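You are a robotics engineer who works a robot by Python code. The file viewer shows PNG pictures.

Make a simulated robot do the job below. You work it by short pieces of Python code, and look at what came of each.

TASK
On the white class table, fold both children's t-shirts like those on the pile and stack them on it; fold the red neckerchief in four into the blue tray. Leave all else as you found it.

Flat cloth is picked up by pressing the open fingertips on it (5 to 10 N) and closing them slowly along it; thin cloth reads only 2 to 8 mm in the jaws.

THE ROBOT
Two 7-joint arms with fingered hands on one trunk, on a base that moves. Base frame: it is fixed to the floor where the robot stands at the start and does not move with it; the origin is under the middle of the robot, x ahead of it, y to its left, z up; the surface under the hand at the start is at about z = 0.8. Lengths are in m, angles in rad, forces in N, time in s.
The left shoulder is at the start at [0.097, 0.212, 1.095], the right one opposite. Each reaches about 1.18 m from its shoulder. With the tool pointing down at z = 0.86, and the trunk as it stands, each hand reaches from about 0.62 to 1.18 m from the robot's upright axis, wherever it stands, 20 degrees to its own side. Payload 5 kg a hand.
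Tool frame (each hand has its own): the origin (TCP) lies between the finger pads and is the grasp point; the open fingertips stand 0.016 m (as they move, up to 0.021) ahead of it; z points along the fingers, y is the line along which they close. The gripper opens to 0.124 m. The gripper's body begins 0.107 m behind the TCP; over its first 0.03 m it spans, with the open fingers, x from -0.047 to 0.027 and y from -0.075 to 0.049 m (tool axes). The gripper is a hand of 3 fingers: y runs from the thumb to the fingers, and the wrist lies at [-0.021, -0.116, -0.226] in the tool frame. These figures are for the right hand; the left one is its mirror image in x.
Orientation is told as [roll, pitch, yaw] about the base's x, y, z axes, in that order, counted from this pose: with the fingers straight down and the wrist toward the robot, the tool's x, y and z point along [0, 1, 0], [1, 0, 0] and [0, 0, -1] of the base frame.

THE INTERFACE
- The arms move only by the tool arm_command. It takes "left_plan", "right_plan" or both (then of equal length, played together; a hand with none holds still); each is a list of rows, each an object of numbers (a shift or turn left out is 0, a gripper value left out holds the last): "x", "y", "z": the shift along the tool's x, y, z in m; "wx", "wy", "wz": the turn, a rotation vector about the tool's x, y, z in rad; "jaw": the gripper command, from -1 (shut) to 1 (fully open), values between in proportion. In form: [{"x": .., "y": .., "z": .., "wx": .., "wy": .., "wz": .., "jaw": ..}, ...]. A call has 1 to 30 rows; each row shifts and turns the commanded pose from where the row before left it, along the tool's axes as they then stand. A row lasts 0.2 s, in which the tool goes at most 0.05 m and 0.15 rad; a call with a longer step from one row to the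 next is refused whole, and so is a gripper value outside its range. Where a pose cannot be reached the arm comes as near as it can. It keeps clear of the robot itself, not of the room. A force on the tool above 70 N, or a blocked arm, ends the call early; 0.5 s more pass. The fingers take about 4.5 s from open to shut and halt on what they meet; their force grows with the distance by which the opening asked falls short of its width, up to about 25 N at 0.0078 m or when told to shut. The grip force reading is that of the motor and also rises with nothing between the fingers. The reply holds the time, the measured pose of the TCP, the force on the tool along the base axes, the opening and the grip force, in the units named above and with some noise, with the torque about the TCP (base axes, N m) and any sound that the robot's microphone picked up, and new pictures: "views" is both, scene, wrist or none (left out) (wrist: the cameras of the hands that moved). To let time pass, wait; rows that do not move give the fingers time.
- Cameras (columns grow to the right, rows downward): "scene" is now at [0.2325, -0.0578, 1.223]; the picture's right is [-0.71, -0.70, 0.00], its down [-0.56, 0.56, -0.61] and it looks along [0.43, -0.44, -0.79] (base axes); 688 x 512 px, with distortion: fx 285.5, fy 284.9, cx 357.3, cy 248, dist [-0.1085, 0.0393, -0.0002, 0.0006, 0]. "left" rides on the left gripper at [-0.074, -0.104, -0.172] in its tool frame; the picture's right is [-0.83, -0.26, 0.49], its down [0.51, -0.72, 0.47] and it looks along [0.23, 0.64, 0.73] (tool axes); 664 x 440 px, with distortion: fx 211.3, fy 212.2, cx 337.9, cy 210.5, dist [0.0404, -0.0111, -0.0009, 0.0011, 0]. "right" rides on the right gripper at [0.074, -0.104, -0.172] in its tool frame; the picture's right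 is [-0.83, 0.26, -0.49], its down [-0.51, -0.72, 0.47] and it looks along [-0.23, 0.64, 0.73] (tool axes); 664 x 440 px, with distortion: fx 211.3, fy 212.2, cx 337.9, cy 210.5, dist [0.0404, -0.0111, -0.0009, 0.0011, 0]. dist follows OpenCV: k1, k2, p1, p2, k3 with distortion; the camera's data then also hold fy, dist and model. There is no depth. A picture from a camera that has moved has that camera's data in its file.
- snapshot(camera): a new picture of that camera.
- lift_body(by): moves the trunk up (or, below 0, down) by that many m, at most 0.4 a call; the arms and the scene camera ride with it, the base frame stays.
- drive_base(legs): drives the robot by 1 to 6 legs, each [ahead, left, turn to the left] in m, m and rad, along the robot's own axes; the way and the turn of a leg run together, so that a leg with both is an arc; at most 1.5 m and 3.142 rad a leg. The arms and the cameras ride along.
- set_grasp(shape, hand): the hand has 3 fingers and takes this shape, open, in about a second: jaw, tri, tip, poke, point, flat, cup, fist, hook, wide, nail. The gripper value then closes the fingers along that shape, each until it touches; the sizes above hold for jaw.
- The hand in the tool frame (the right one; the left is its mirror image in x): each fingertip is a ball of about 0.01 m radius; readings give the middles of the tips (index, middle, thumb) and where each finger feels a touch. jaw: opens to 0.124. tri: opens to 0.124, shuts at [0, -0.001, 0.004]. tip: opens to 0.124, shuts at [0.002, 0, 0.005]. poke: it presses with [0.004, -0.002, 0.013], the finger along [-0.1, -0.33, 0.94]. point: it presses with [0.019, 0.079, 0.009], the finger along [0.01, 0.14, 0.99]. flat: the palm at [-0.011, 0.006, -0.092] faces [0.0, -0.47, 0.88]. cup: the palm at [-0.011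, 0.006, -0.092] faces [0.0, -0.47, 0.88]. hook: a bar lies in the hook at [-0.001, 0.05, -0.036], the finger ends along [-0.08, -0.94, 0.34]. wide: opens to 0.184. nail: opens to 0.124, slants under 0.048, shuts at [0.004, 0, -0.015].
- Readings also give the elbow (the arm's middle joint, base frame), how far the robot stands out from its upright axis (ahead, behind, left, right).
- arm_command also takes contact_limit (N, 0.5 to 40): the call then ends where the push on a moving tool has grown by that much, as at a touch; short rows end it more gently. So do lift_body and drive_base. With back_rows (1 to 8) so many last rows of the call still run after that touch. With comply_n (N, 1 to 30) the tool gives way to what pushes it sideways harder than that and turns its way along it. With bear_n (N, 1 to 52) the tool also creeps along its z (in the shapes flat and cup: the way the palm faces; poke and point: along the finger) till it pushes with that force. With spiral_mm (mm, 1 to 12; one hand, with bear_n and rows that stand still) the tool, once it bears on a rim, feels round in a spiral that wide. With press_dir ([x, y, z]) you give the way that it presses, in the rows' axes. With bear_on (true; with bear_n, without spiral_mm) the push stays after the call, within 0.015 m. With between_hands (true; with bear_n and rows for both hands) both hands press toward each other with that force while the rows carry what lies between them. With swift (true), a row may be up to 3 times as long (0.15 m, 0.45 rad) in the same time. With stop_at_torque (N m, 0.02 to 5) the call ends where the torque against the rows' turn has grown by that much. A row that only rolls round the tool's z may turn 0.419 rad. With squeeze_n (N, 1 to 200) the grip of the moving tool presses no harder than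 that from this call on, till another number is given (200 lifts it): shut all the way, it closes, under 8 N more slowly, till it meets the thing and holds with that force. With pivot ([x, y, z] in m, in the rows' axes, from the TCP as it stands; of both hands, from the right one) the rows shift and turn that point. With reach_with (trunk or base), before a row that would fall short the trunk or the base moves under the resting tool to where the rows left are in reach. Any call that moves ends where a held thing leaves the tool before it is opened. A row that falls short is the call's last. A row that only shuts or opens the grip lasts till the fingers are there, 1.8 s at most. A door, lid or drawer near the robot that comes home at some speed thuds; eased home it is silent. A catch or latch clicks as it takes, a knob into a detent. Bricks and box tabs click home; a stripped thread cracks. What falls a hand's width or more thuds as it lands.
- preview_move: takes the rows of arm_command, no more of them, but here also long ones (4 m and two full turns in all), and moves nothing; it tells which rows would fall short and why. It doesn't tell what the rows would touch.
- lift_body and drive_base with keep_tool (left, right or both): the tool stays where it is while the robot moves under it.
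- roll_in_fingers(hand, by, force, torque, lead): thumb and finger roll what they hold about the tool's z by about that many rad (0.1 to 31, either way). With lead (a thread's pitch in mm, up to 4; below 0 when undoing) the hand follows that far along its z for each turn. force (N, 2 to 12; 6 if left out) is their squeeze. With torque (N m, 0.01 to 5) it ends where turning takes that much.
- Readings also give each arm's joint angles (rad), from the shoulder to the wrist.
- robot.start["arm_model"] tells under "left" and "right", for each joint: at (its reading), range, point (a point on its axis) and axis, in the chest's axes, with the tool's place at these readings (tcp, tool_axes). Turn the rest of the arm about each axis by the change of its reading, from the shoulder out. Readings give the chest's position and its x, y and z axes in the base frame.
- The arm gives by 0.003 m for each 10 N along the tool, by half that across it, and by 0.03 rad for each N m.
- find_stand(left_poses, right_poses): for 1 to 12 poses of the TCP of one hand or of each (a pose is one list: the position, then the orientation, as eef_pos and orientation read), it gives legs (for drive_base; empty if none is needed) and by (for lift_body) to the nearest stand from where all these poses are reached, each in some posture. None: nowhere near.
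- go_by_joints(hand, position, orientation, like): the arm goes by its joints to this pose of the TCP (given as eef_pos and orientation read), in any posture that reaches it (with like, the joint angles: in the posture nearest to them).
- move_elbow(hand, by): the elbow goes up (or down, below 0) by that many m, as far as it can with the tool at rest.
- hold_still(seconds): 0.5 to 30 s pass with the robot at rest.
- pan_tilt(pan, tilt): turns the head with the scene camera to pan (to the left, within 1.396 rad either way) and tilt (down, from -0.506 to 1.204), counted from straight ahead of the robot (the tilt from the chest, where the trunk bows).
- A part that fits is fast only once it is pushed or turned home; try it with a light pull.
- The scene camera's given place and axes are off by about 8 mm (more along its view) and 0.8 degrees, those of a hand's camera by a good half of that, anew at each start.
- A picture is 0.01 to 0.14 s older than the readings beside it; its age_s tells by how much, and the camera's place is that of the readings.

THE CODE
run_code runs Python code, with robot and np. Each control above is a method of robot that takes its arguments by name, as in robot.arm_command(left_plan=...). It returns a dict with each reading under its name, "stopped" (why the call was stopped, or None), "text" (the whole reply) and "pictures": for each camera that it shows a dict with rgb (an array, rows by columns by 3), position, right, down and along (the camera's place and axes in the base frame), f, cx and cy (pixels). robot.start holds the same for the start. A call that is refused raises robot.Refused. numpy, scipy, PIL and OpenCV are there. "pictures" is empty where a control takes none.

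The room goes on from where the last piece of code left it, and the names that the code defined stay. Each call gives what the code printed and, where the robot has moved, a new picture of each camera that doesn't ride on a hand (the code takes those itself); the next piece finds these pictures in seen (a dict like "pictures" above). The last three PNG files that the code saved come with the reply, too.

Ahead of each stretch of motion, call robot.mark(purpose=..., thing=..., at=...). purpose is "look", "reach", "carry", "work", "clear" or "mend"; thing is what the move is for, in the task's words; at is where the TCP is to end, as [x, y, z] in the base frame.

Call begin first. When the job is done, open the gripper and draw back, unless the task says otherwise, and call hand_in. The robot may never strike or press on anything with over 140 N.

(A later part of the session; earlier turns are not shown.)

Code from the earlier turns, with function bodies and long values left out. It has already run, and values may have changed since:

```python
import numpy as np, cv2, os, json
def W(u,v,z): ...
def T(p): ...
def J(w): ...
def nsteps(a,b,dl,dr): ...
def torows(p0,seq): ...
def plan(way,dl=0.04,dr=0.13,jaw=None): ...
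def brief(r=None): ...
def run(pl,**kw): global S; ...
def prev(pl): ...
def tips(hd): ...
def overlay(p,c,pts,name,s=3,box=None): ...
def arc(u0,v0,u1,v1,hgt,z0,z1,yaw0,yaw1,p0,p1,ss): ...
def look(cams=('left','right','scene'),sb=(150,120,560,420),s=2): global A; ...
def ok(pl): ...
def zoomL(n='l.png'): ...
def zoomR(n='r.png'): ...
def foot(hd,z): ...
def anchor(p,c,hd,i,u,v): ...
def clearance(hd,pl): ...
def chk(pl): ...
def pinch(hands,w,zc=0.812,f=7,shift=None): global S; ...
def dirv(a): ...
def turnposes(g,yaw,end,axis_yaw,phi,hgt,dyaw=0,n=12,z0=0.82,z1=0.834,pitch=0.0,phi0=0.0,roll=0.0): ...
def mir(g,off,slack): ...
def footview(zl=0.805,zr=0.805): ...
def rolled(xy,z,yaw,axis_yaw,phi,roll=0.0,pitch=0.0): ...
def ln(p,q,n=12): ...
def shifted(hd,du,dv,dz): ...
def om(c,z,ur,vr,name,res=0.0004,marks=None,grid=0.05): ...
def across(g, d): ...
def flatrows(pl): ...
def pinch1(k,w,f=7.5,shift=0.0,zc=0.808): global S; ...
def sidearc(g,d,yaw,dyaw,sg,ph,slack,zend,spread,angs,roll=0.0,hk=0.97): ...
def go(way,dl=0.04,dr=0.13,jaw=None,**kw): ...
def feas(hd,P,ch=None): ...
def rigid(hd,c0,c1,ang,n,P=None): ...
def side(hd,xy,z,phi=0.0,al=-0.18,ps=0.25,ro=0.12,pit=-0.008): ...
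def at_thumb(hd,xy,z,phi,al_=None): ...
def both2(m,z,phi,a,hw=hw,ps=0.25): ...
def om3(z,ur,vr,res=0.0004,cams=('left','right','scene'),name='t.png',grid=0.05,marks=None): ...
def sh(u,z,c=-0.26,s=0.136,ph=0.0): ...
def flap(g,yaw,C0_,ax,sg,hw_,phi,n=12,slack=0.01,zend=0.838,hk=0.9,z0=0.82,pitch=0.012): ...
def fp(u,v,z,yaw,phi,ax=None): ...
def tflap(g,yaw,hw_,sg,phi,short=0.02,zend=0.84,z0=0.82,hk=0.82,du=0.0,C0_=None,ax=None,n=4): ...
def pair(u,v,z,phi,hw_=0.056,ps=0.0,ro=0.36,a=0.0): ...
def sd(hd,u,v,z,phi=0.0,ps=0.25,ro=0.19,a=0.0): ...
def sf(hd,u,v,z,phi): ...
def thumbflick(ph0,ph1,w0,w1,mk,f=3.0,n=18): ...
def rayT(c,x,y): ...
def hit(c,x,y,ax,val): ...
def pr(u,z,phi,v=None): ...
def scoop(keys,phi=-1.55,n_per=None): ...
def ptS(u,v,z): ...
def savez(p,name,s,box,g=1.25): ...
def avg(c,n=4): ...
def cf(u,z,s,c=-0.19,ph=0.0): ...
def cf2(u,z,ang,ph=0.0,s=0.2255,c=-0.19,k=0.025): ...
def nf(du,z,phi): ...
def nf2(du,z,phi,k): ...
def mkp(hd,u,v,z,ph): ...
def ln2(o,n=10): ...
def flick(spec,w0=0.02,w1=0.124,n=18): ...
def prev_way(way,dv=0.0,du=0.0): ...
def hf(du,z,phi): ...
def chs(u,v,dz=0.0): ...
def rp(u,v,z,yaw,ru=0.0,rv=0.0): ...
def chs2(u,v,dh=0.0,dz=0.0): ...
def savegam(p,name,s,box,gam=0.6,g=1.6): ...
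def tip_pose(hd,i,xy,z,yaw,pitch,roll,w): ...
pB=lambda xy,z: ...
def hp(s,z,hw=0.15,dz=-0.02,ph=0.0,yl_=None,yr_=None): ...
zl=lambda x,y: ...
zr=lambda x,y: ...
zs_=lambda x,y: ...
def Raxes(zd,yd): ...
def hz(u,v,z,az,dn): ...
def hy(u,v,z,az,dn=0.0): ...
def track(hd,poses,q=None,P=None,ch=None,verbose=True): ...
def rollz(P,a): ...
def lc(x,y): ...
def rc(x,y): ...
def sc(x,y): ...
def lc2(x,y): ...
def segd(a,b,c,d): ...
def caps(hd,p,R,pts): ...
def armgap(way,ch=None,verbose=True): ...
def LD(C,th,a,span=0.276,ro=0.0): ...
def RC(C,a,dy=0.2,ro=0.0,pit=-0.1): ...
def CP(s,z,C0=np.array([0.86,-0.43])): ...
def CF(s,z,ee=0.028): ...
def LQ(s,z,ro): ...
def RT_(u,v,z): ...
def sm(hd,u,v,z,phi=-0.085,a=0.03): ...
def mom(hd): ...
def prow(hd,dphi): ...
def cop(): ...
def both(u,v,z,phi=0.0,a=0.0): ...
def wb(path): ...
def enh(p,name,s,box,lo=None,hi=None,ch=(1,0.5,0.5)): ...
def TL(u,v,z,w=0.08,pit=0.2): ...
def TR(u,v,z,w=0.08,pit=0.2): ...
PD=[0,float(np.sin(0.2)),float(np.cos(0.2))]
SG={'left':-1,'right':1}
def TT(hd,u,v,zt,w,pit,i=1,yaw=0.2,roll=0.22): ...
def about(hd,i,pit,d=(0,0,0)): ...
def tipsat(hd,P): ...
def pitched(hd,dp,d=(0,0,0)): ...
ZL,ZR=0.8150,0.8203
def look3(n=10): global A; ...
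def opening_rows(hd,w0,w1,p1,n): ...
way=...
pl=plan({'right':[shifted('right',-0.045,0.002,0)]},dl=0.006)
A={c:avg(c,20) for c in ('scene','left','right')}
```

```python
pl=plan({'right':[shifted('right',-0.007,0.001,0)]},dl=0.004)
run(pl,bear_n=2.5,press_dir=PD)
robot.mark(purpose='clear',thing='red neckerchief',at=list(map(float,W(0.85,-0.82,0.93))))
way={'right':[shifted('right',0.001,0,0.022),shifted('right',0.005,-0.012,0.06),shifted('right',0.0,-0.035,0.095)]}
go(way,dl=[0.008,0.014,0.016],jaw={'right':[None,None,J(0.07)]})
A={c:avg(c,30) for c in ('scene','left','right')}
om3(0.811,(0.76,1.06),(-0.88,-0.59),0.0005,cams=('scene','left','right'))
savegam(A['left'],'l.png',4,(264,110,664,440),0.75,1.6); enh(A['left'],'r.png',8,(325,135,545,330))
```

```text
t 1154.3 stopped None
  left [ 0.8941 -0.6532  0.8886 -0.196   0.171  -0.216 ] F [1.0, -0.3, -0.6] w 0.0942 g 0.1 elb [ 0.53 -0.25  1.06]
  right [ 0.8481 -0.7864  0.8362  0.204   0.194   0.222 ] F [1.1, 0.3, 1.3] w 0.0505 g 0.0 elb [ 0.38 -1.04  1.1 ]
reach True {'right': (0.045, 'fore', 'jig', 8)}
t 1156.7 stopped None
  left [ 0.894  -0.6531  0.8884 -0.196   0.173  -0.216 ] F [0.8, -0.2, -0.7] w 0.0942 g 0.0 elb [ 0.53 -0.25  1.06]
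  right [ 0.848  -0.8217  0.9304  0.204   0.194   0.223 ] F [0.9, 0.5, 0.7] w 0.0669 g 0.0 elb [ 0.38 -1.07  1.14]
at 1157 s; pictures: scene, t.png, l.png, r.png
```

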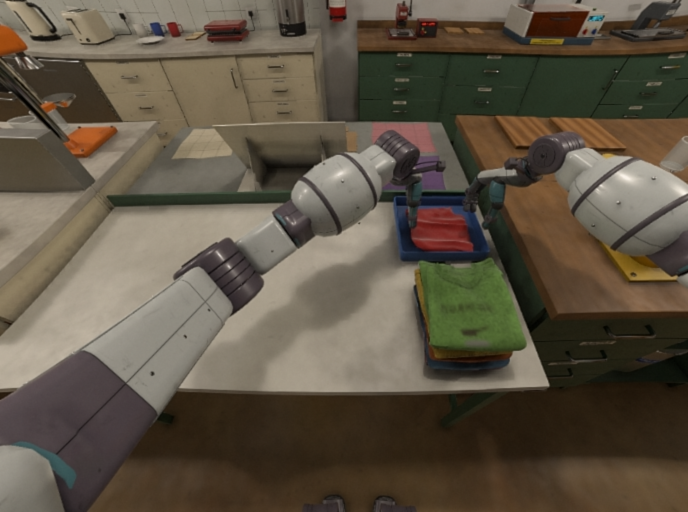

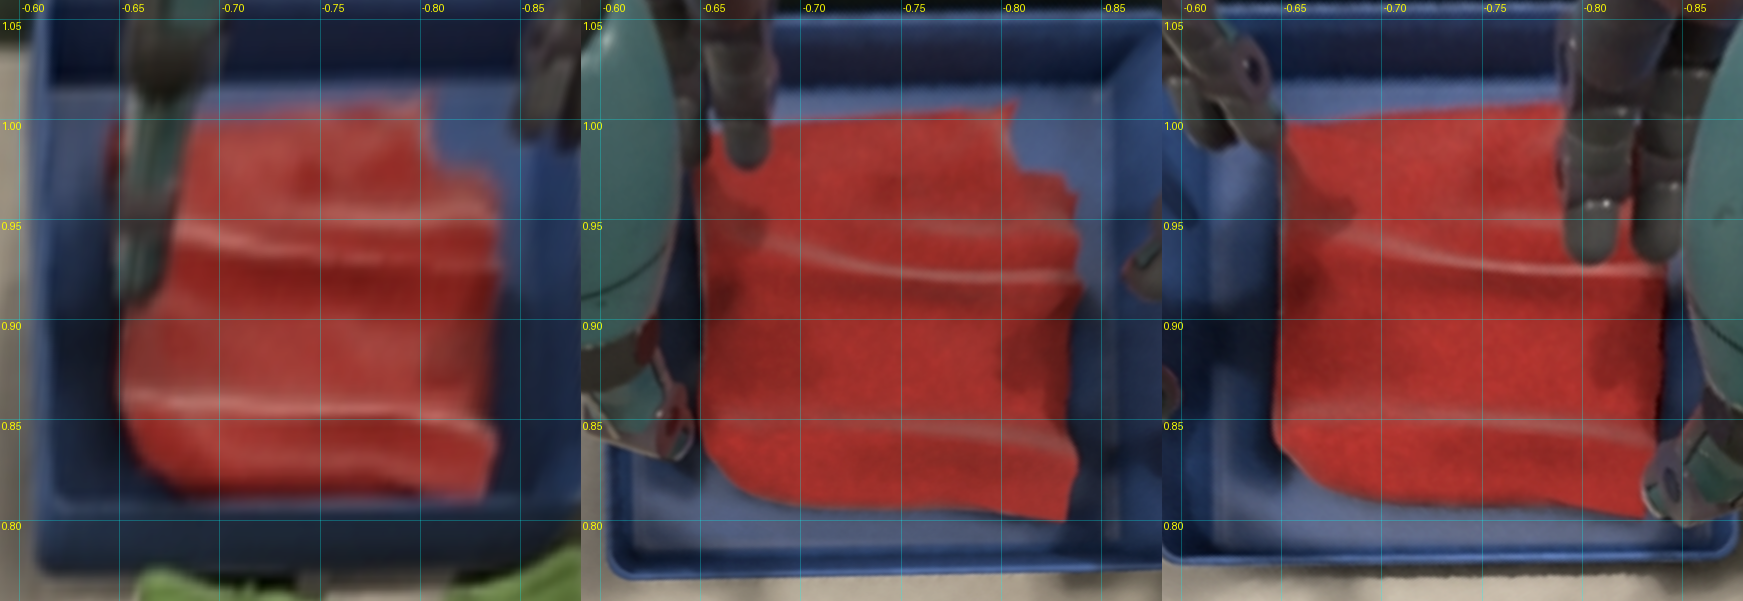

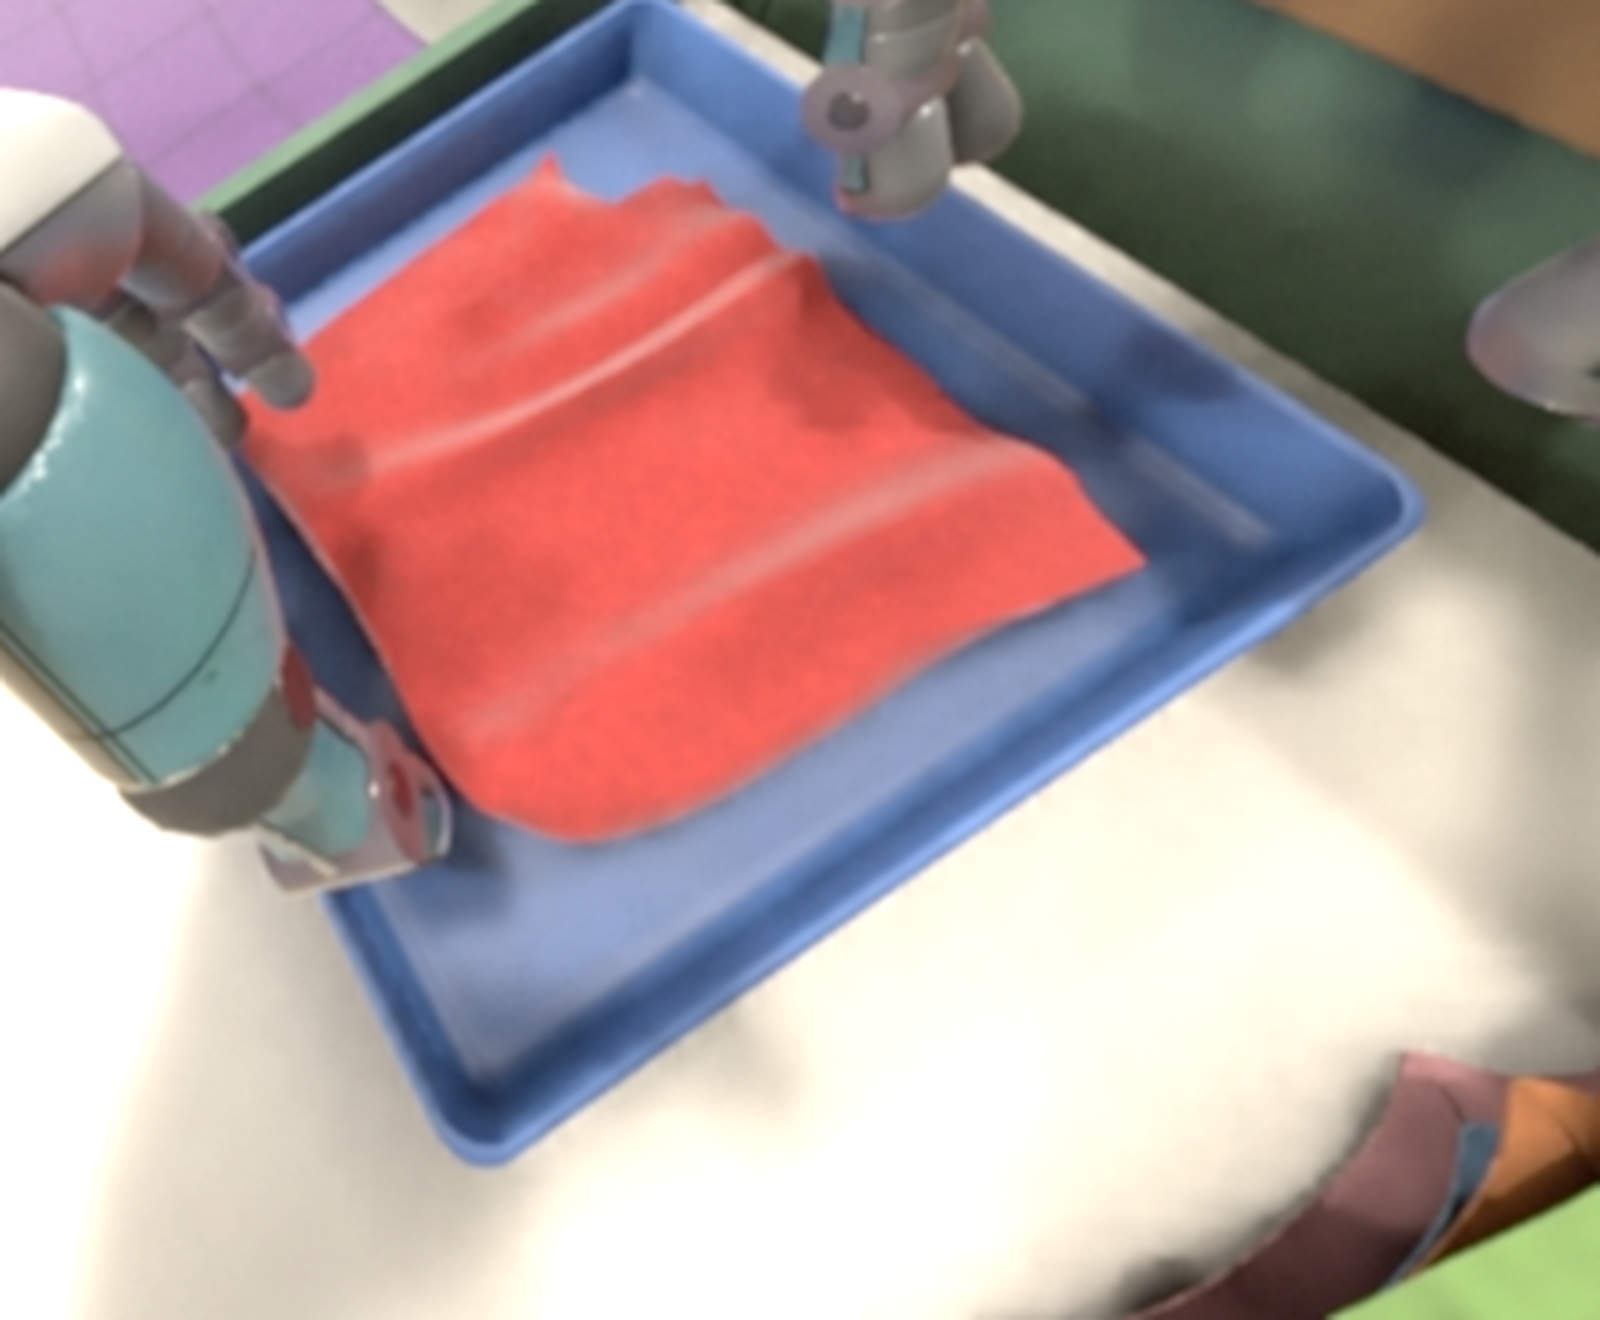

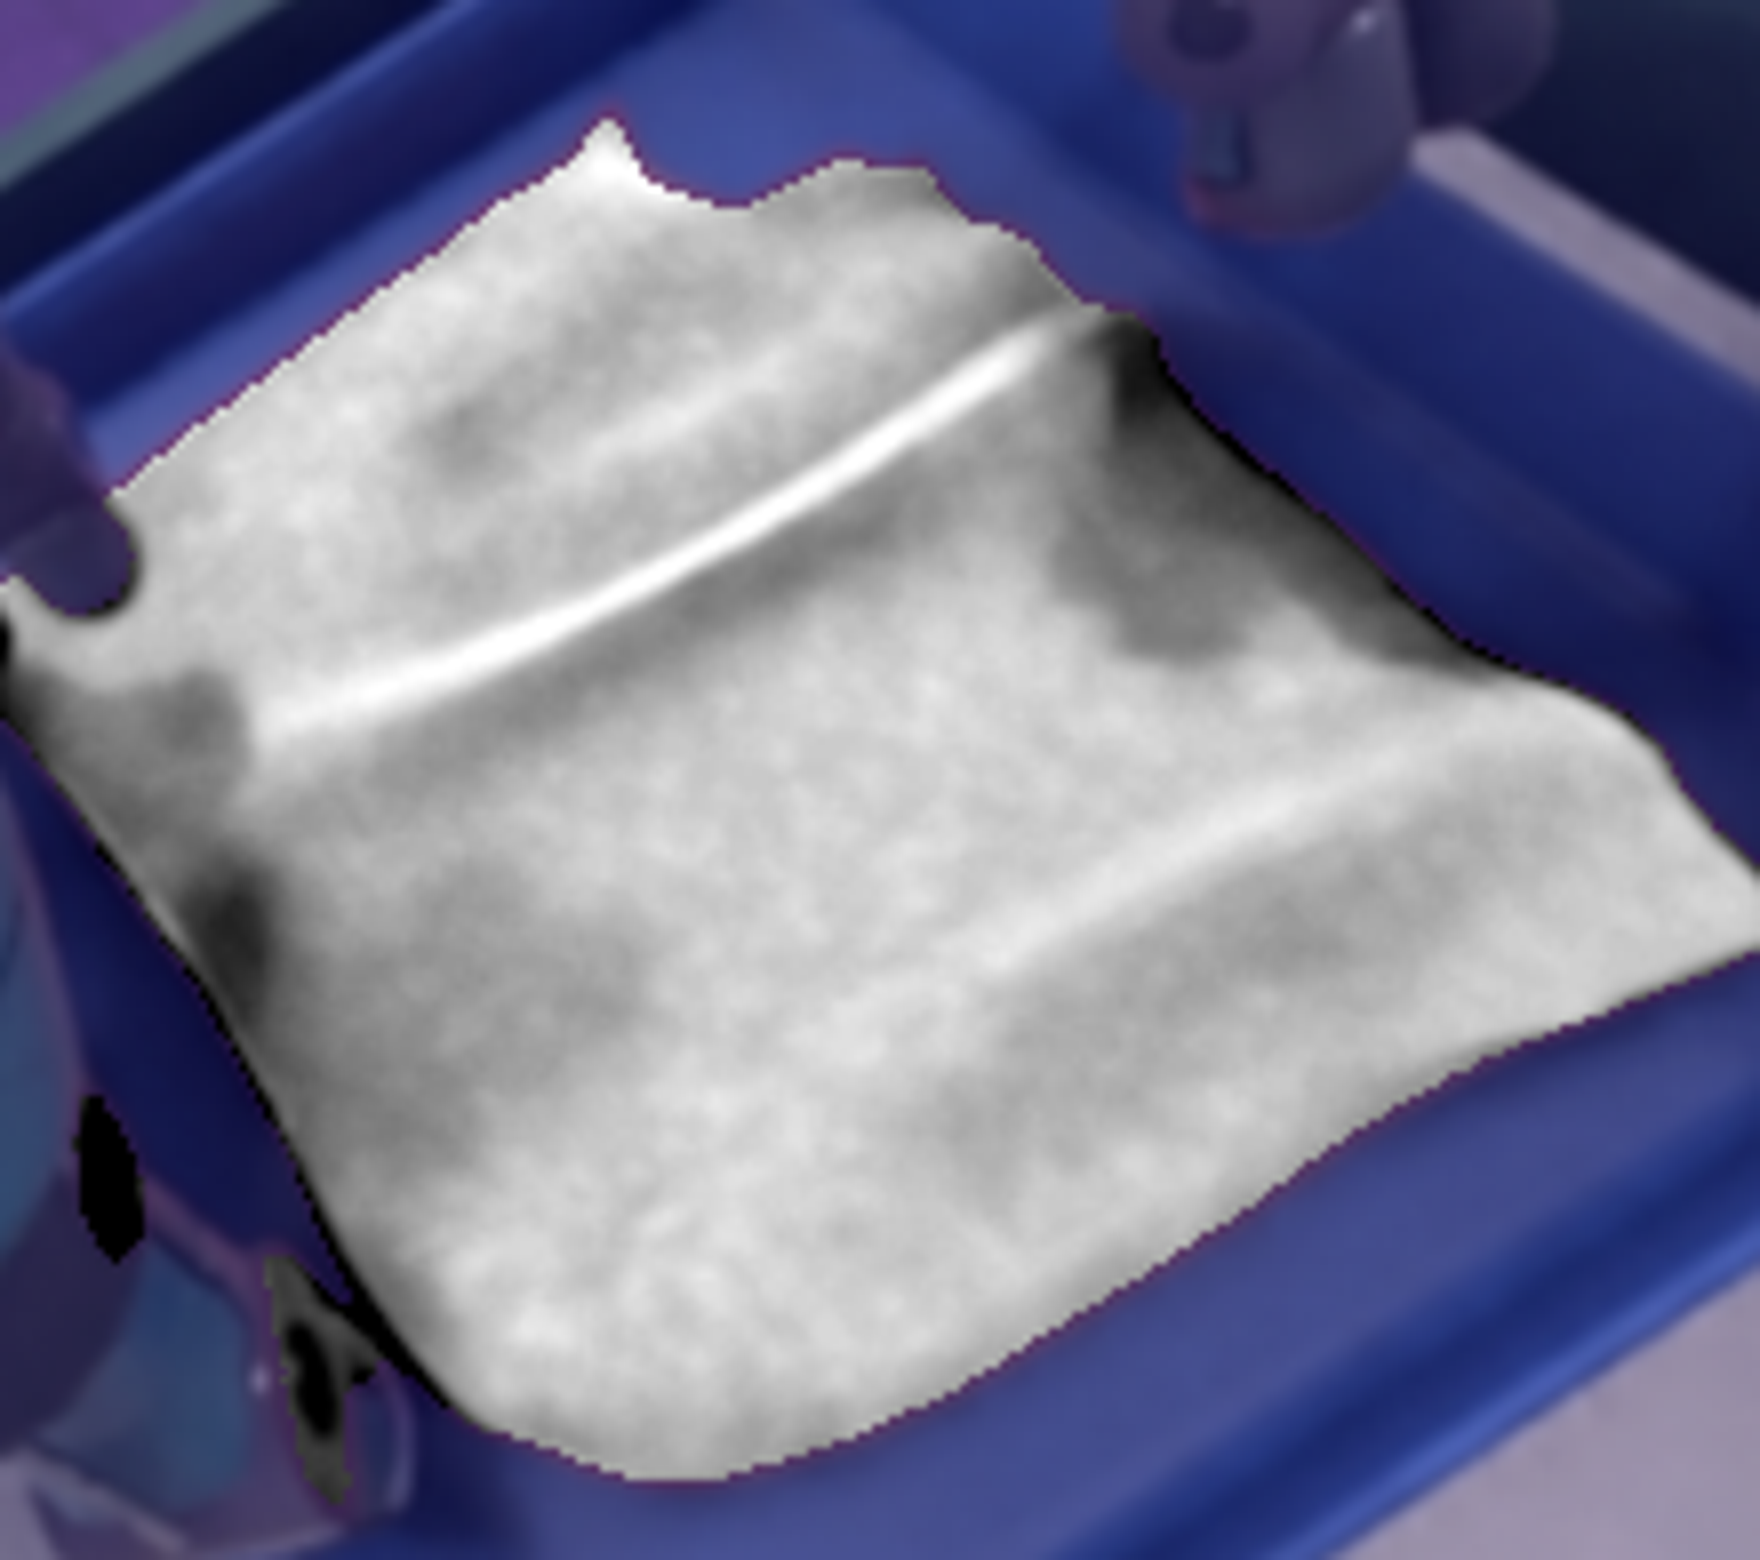

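```python
PR=lambda dz: TT('right',0.955,-0.828,ZR+dz,0.07,-0.055,yaw=0.16,roll=0.28)
PLt=lambda u,dz: TT('left',u,-0.664,ZL+dz,0.10,-0.11,i=2)
def tipsw(hd,P,w):
    sg=SG[hd]; return np.array([T(P[0]+P[1]@np.array(t)) for t in([sg*0.009,w/2+0.01,0.005],[-sg*0.016,w/2+0.01,0.005],[0,-w/2-0.01,0.004])]).round(4)
print(tipsw('right',PR(0.001),0.07)); print(tipsw('left',PLt(0.875,0.0035),0.10))
way={'left':[PLt(0.875,0.035),PLt(0.875,0.012),PLt(0.875,0.0035),PLt(0.845,0.0035)],'right':[PR(0.045),PR(0.01),PR(0.001),PR(0.001)]}
armgap(way); print(chk(plan(way,dl=0.02,dr=0.08)))
om3(0.811,(0.78,1.03),(-0.88,-0.74),0.00025,cams=('left','right'),grid=0.01,marks=[t[:2] for t in tipsw('right',PR(0.001),0.07)])
```

```text
[[ 0.9508 -0.8043  0.8282]
 [ 0.955  -0.828   0.8213]
 [ 0.8636 -0.8275  0.8217]]
[[ 0.99   -0.6965  0.8327]
 [ 0.9954 -0.6727  0.8272]
 [ 0.875  -0.664   0.8185]]
0 (0.09, 'cam', 'cam') {'left': 0, 'right': 0} L [ 1.2  0.1 -1.   1.3  0.4 -1.   0.9] R [ 1.1  0.9 -0.8  1.4  1.2 -0.8  0.2]
1 (0.089, 'cam', 'cam') {'left': 0, 'right': 0} L [ 1.2  0.1 -1.   1.2  0.4 -1.   0.9] R [ 1.   0.8 -0.8  1.4  1.2 -0.8  0.2]
2 (0.089, 'cam', 'cam') {'left': 0, 'right': 0} L [ 1.2  0.1 -1.   1.2  0.4 -0.9  0.9] R [ 1.   0.8 -0.8  1.4  1.2 -0.8  0.2]
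3 (0.089, 'cam', 'cam') {'left': 0, 'right': 0} L [ 1.1  0.2 -1.1  1.3  0.4 -1.   0.9] R [ 1.   0.8 -0.8  1.4  1.2 -0.8  0.2]
reach True {'left': (0.038, 'palm', 'tray', 9), 'right': (0.036, 'fore', 'bench', 9)}
True
at 1157 s; pictures: scene, t.png
```

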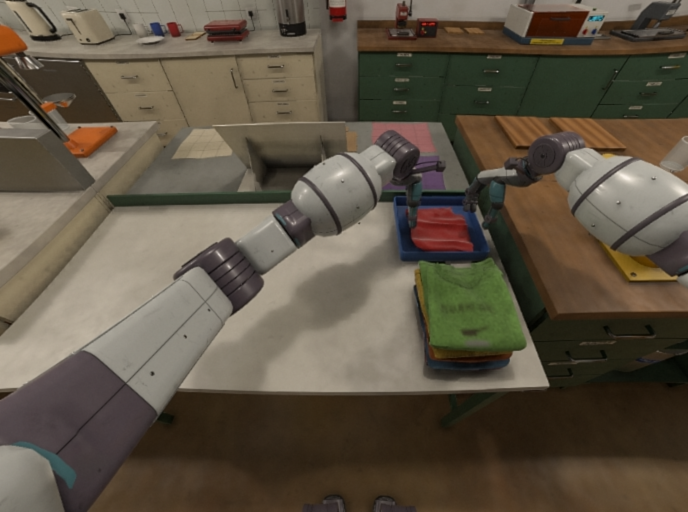

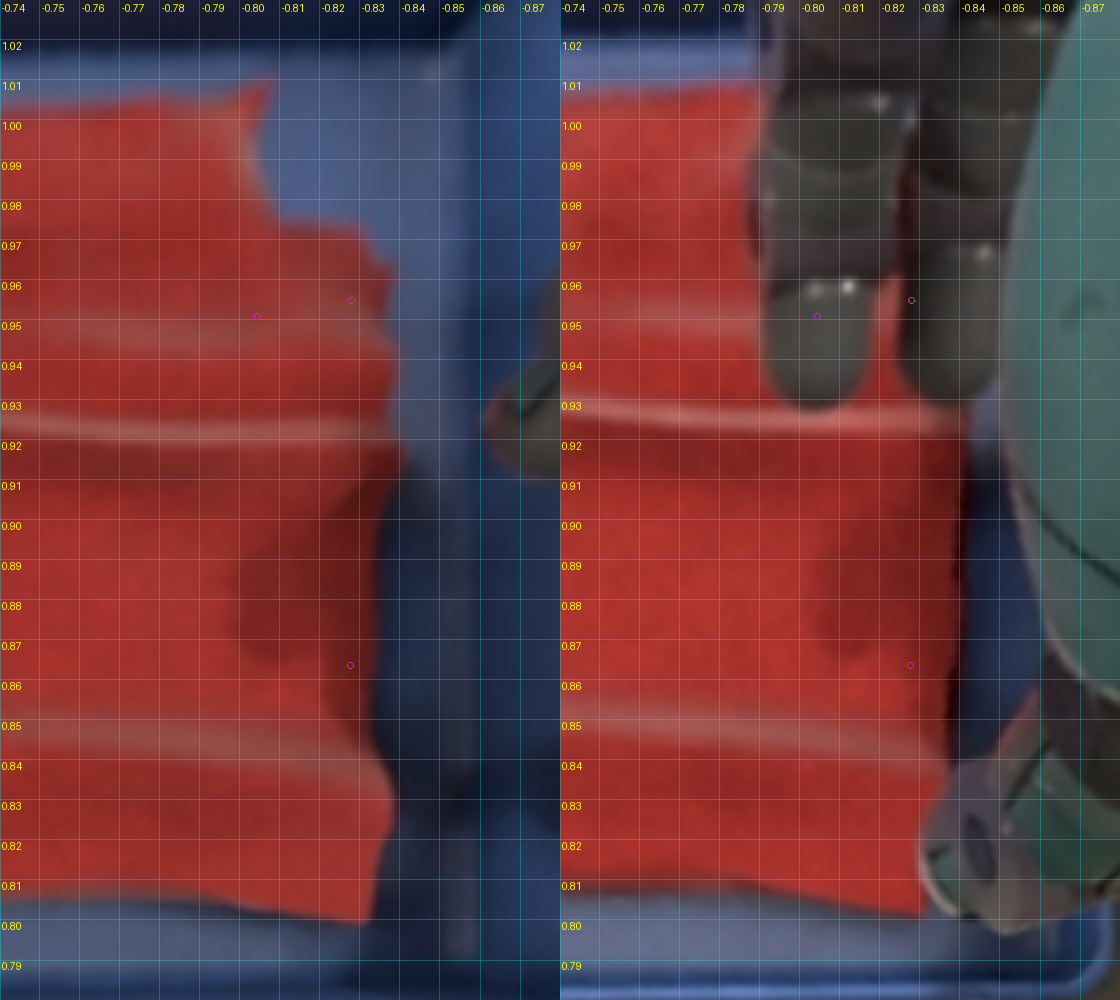

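```python
PR=lambda dz: TT('right',0.955,-0.8275,ZR+dz,0.05,-0.084,yaw=0.2,roll=0.28)
PLt=lambda u,dz: TT('left',u,-0.664,ZL+dz,0.08,-0.13,i=2)
print(tipsw('right',PR(0.001),0.05)); print(tipsw('left',PLt(0.875,0.0035),0.08))
robot.mark(purpose='mend',thing='red neckerchief',at=list(map(float,PLt(0.845,0.0035)[0])))
way={'left':[PLt(0.875,0.04),PLt(0.875,0.016)],'right':[PR(0.045),PR(0.014)]}
go(way,dl=[0.014,0.009],dr=0.06,jaw={'left':J(0.08),'right':J(0.05)})
M0={k:mom(k) for k in SG}
go({'left':[PLt(0.875,0.006)],'right':[PR(0.0008)]},dl=0.004,contact_limit=4)
S=robot.arm_command(right_plan=[{}]*3,bear_n=5.5,bear_on=True); brief(); cop()
look3()
```

```text
[[ 0.9497 -0.8041  0.8282]
 [ 0.955  -0.8275  0.8213]
 [ 0.8832 -0.8266  0.8208]]
[[ 0.9703 -0.6925  0.8324]
 [ 0.9758 -0.6687  0.827 ]
 [ 0.875  -0.664   0.8185]]
reach True {'left': (0.05, 'palm', 'tray', 10), 'right': (0.041, 'fore', 'jig', 6)}
t 1159.4 stopped None
  left [ 0.9233 -0.6732  0.8417 -0.197  -0.126  -0.225 ] F [0.8, -0.3, -0.4] w 0.0783 g 0.1 elb [ 0.5  -0.24  1.02]
  right [ 0.9168 -0.821   0.8412  0.201  -0.075   0.276 ] F [0.6, 0.5, 0.8] w 0.0494 g 0.0 elb [ 0.38 -1.04  1.08]
reach True {'left': (0.04, 'palm', 'tray', 3), 'right': (0.032, 'fore', 'bench', 3)}
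t 1160.9 stopped stopped in row 4 (right hand): the force on the tool changed by as much as was asked; the commanded pose now lies on the row's line, as far along as the tool got
  left [ 0.9231 -0.6727  0.8333 -0.198  -0.133  -0.215 ] F [1.0, -0.5, -0.2] w 0.0783 g 0.1 elb [ 0.5  -0.24  1.02]
  right [ 0.9172 -0.8205  0.8304  0.199  -0.084   0.283 ] F [0.9, 0.1, 1.6] w 0.0498 g 0.1 elb [ 0.38 -1.03  1.08]
t 1161.6 stopped None
  left [ 0.9227 -0.6727  0.8336 -0.198  -0.135  -0.215 ] F [1.0, -0.5, -0.2] w 0.0783 g 0.0 elb [ 0.5  -0.24  1.02]
  right [ 0.9172 -0.8201  0.8299  0.199  -0.084   0.283 ] F [0.8, -0.2, 4.6] w 0.0502 g 0.0 elb [ 0.38 -1.03  1.08]
left dM [ 0.03  0.08 -0.01] dF [ 0.15 -0.12  0.23] cop u -0.3457 None
[[ 0.9685 -0.6922  0.8384]
 [ 0.9756 -0.67    0.8326]
 [ 0.8745 -0.6641  0.8243]]
right dM [-0.025  0.175  0.05 ] dF [ 0.44 -0.49  2.71] cop u -0.0647 None
[[ 0.9487 -0.8028  0.831 ]
 [ 0.9541 -0.826   0.8233]
 [ 0.8822 -0.8264  0.8238]]
at 1162 s; pictures: scene, t.png, l.png, r.png
```

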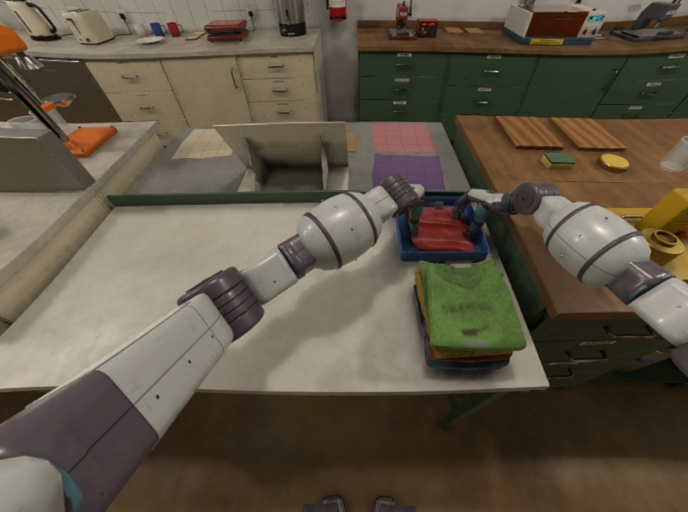

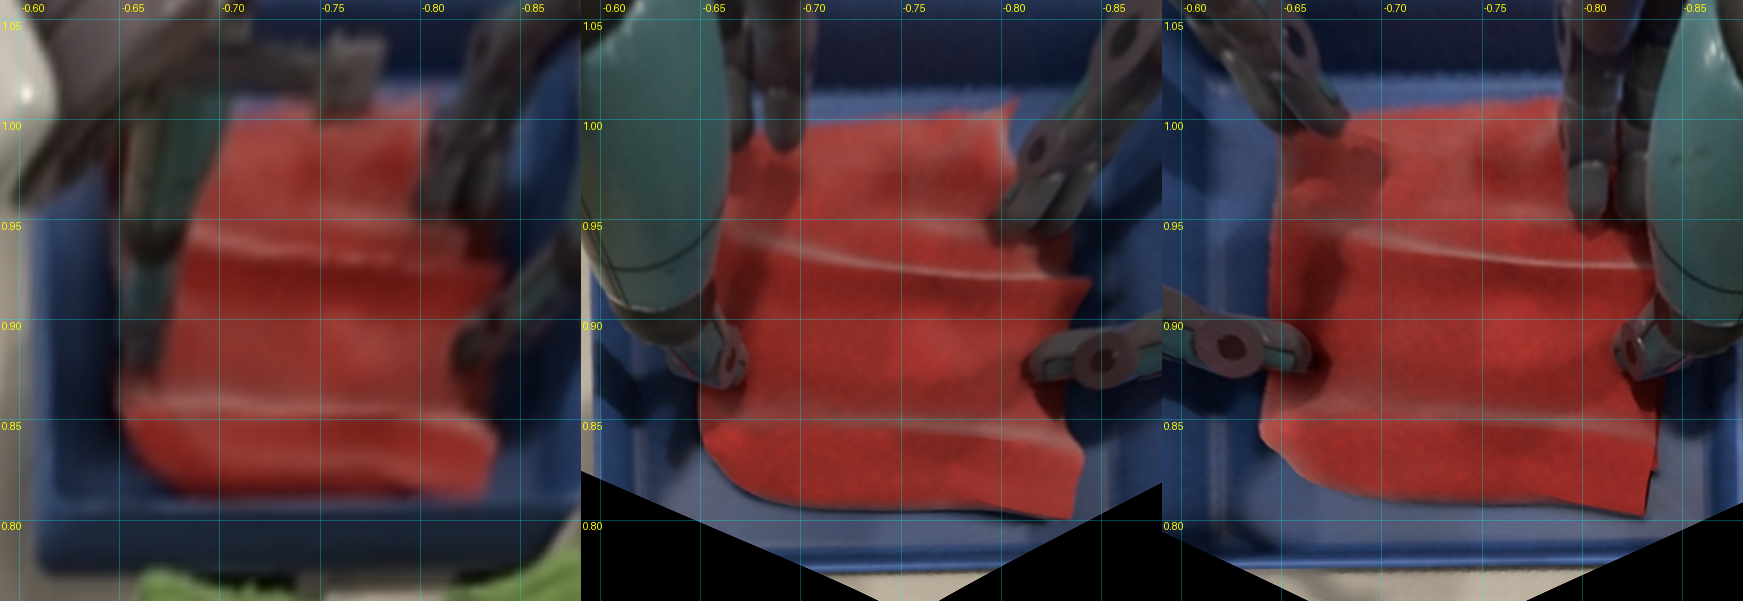

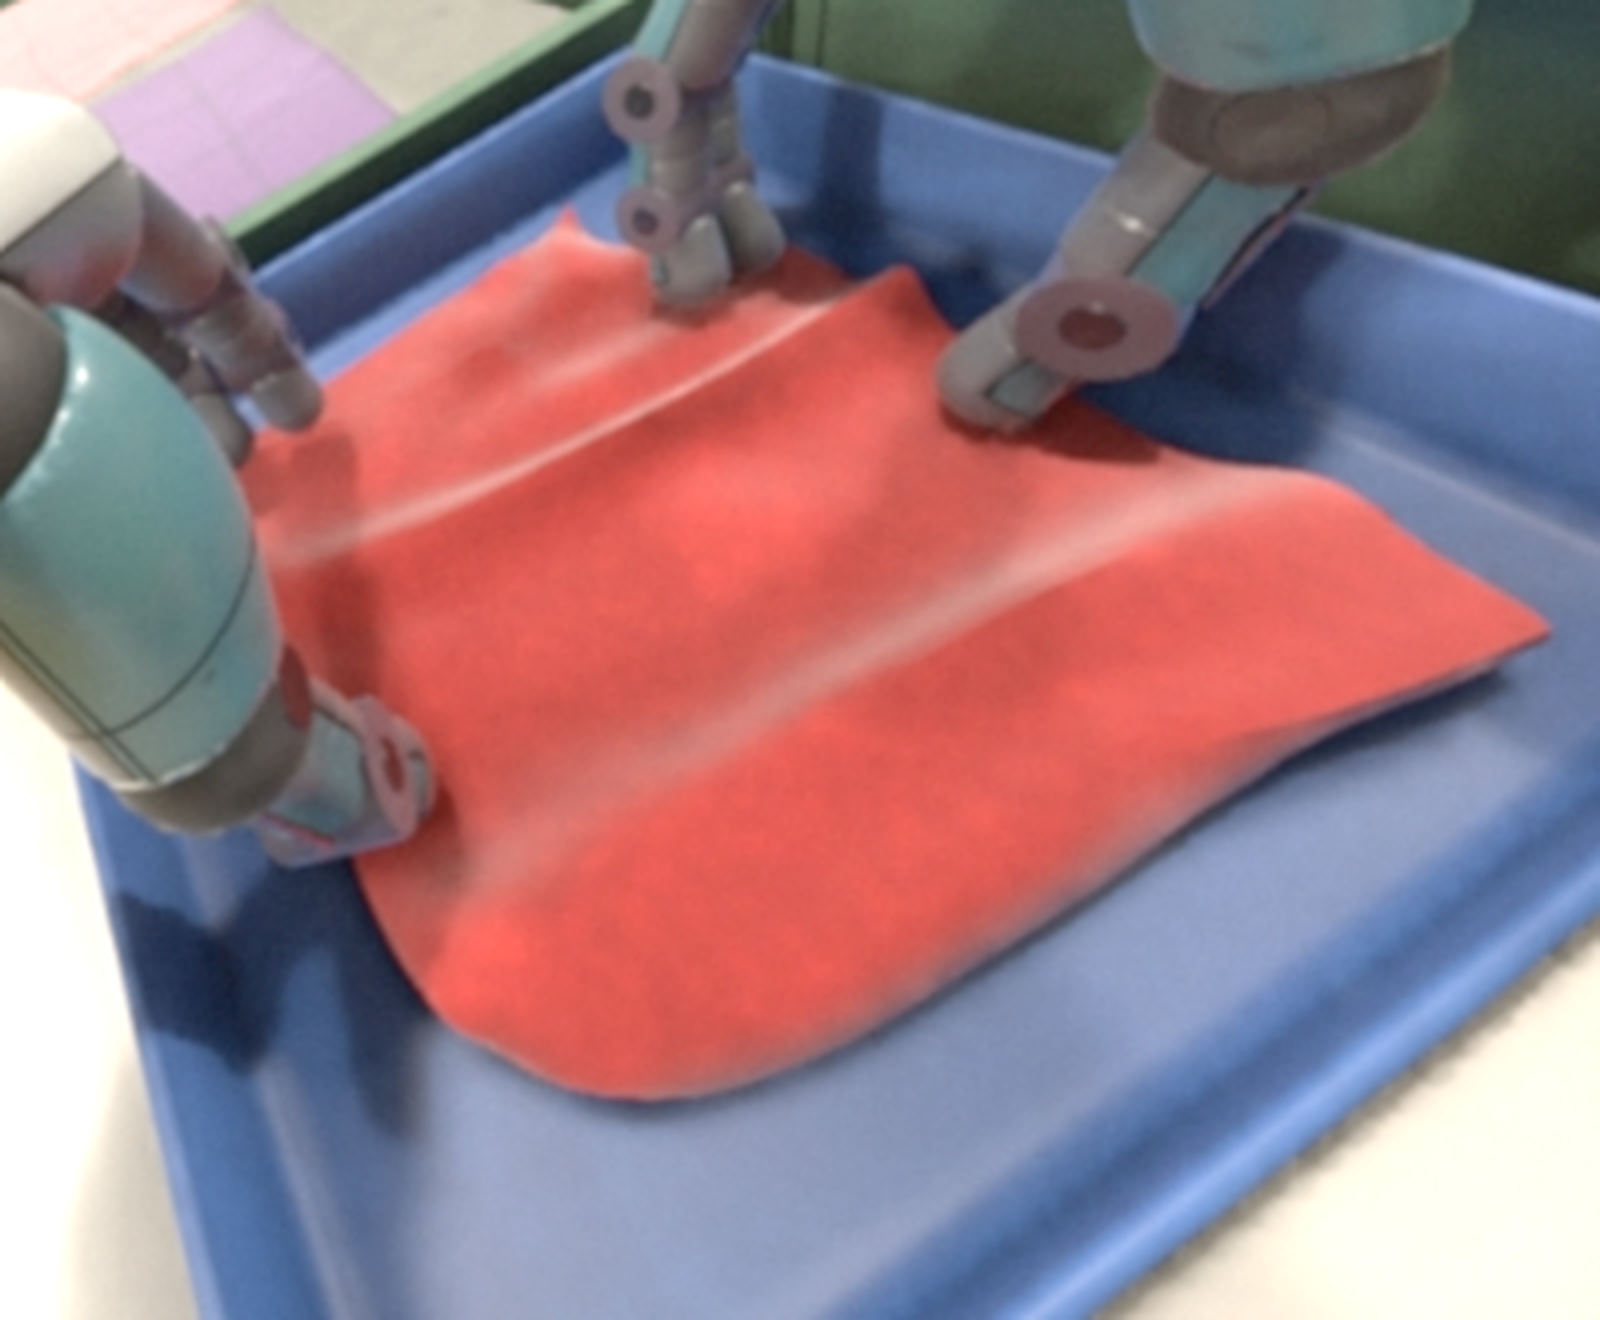

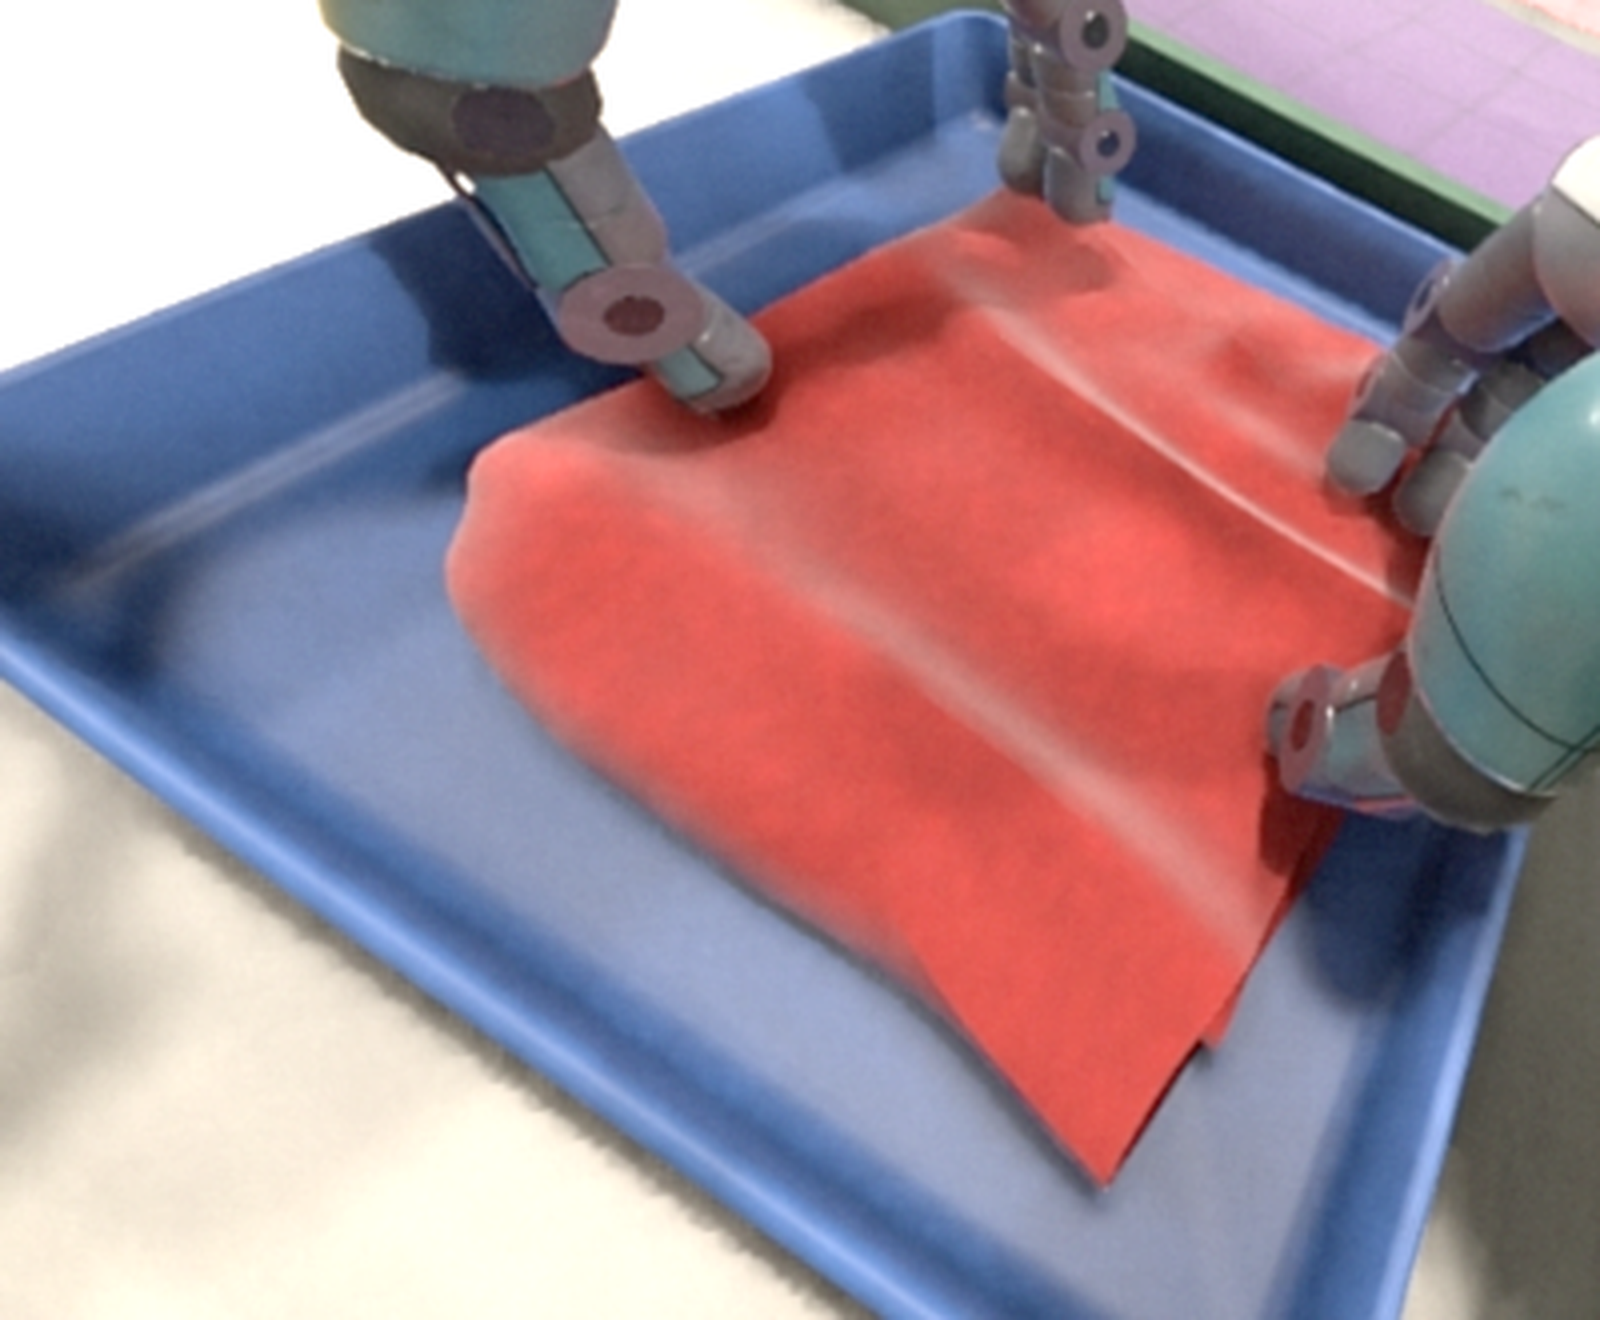

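```python
pl=plan({'right':[pitched('right',0.022)]},dl=0.004,dr=0.012); pl['right_plan']+=[{}]
run(pl,bear_n=5.5,bear_on=True); cop()
go({'left':[PLt(0.873,0.0052),PLt(0.853,0.005)]},dl=0.004)
print(tips('left'))
look3()
```

```text
t 1162.7 stopped None
  left [ 0.9227 -0.6727  0.8337 -0.198  -0.135  -0.215 ] F [1.0, -0.5, -0.1] w 0.0783 g 0.0 elb [ 0.5  -0.24  1.02]
  right [ 0.9176 -0.8192  0.8294  0.198  -0.066   0.284 ] F [1.0, 0.0, 4.1] w 0.0505 g 0.0 elb [ 0.38 -1.03  1.08]
left dM [ 0.034  0.07  -0.01 ] dF [ 0.27 -0.1   0.3 ] cop u -0.2348 None
[[ 0.9685 -0.6922  0.8385]
 [ 0.9756 -0.67    0.8327]
 [ 0.8745 -0.6641  0.8244]]
right dM [-0.01   0.094  0.06 ] dF [ 0.57 -0.29  3.3 ] cop u -0.0286 None
[[ 0.9491 -0.802   0.8299]
 [ 0.9545 -0.826   0.8232]
 [ 0.8825 -0.8256  0.8239]]
reach True {'left': (0.039, 'palm', 'tray', 6)}
t 1164.6 stopped None
  left [ 0.9018 -0.6726  0.8306 -0.205  -0.128  -0.224 ] F [0.7, -0.6, -0.2] w 0.0783 g 0.1 elb [ 0.49 -0.24  1.01]
  right [ 0.918  -0.8193  0.8291  0.199  -0.068   0.285 ] F [0.4, 0.2, 4.8] w 0.0517 g 0.0 elb [ 0.38 -1.03  1.08]
[[ 0.9474 -0.6925  0.8352]
 [ 0.9547 -0.6703  0.8291]
 [ 0.8536 -0.6636  0.8216]]
at 1165 s; pictures: scene, t.png, l.png, r.png
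```

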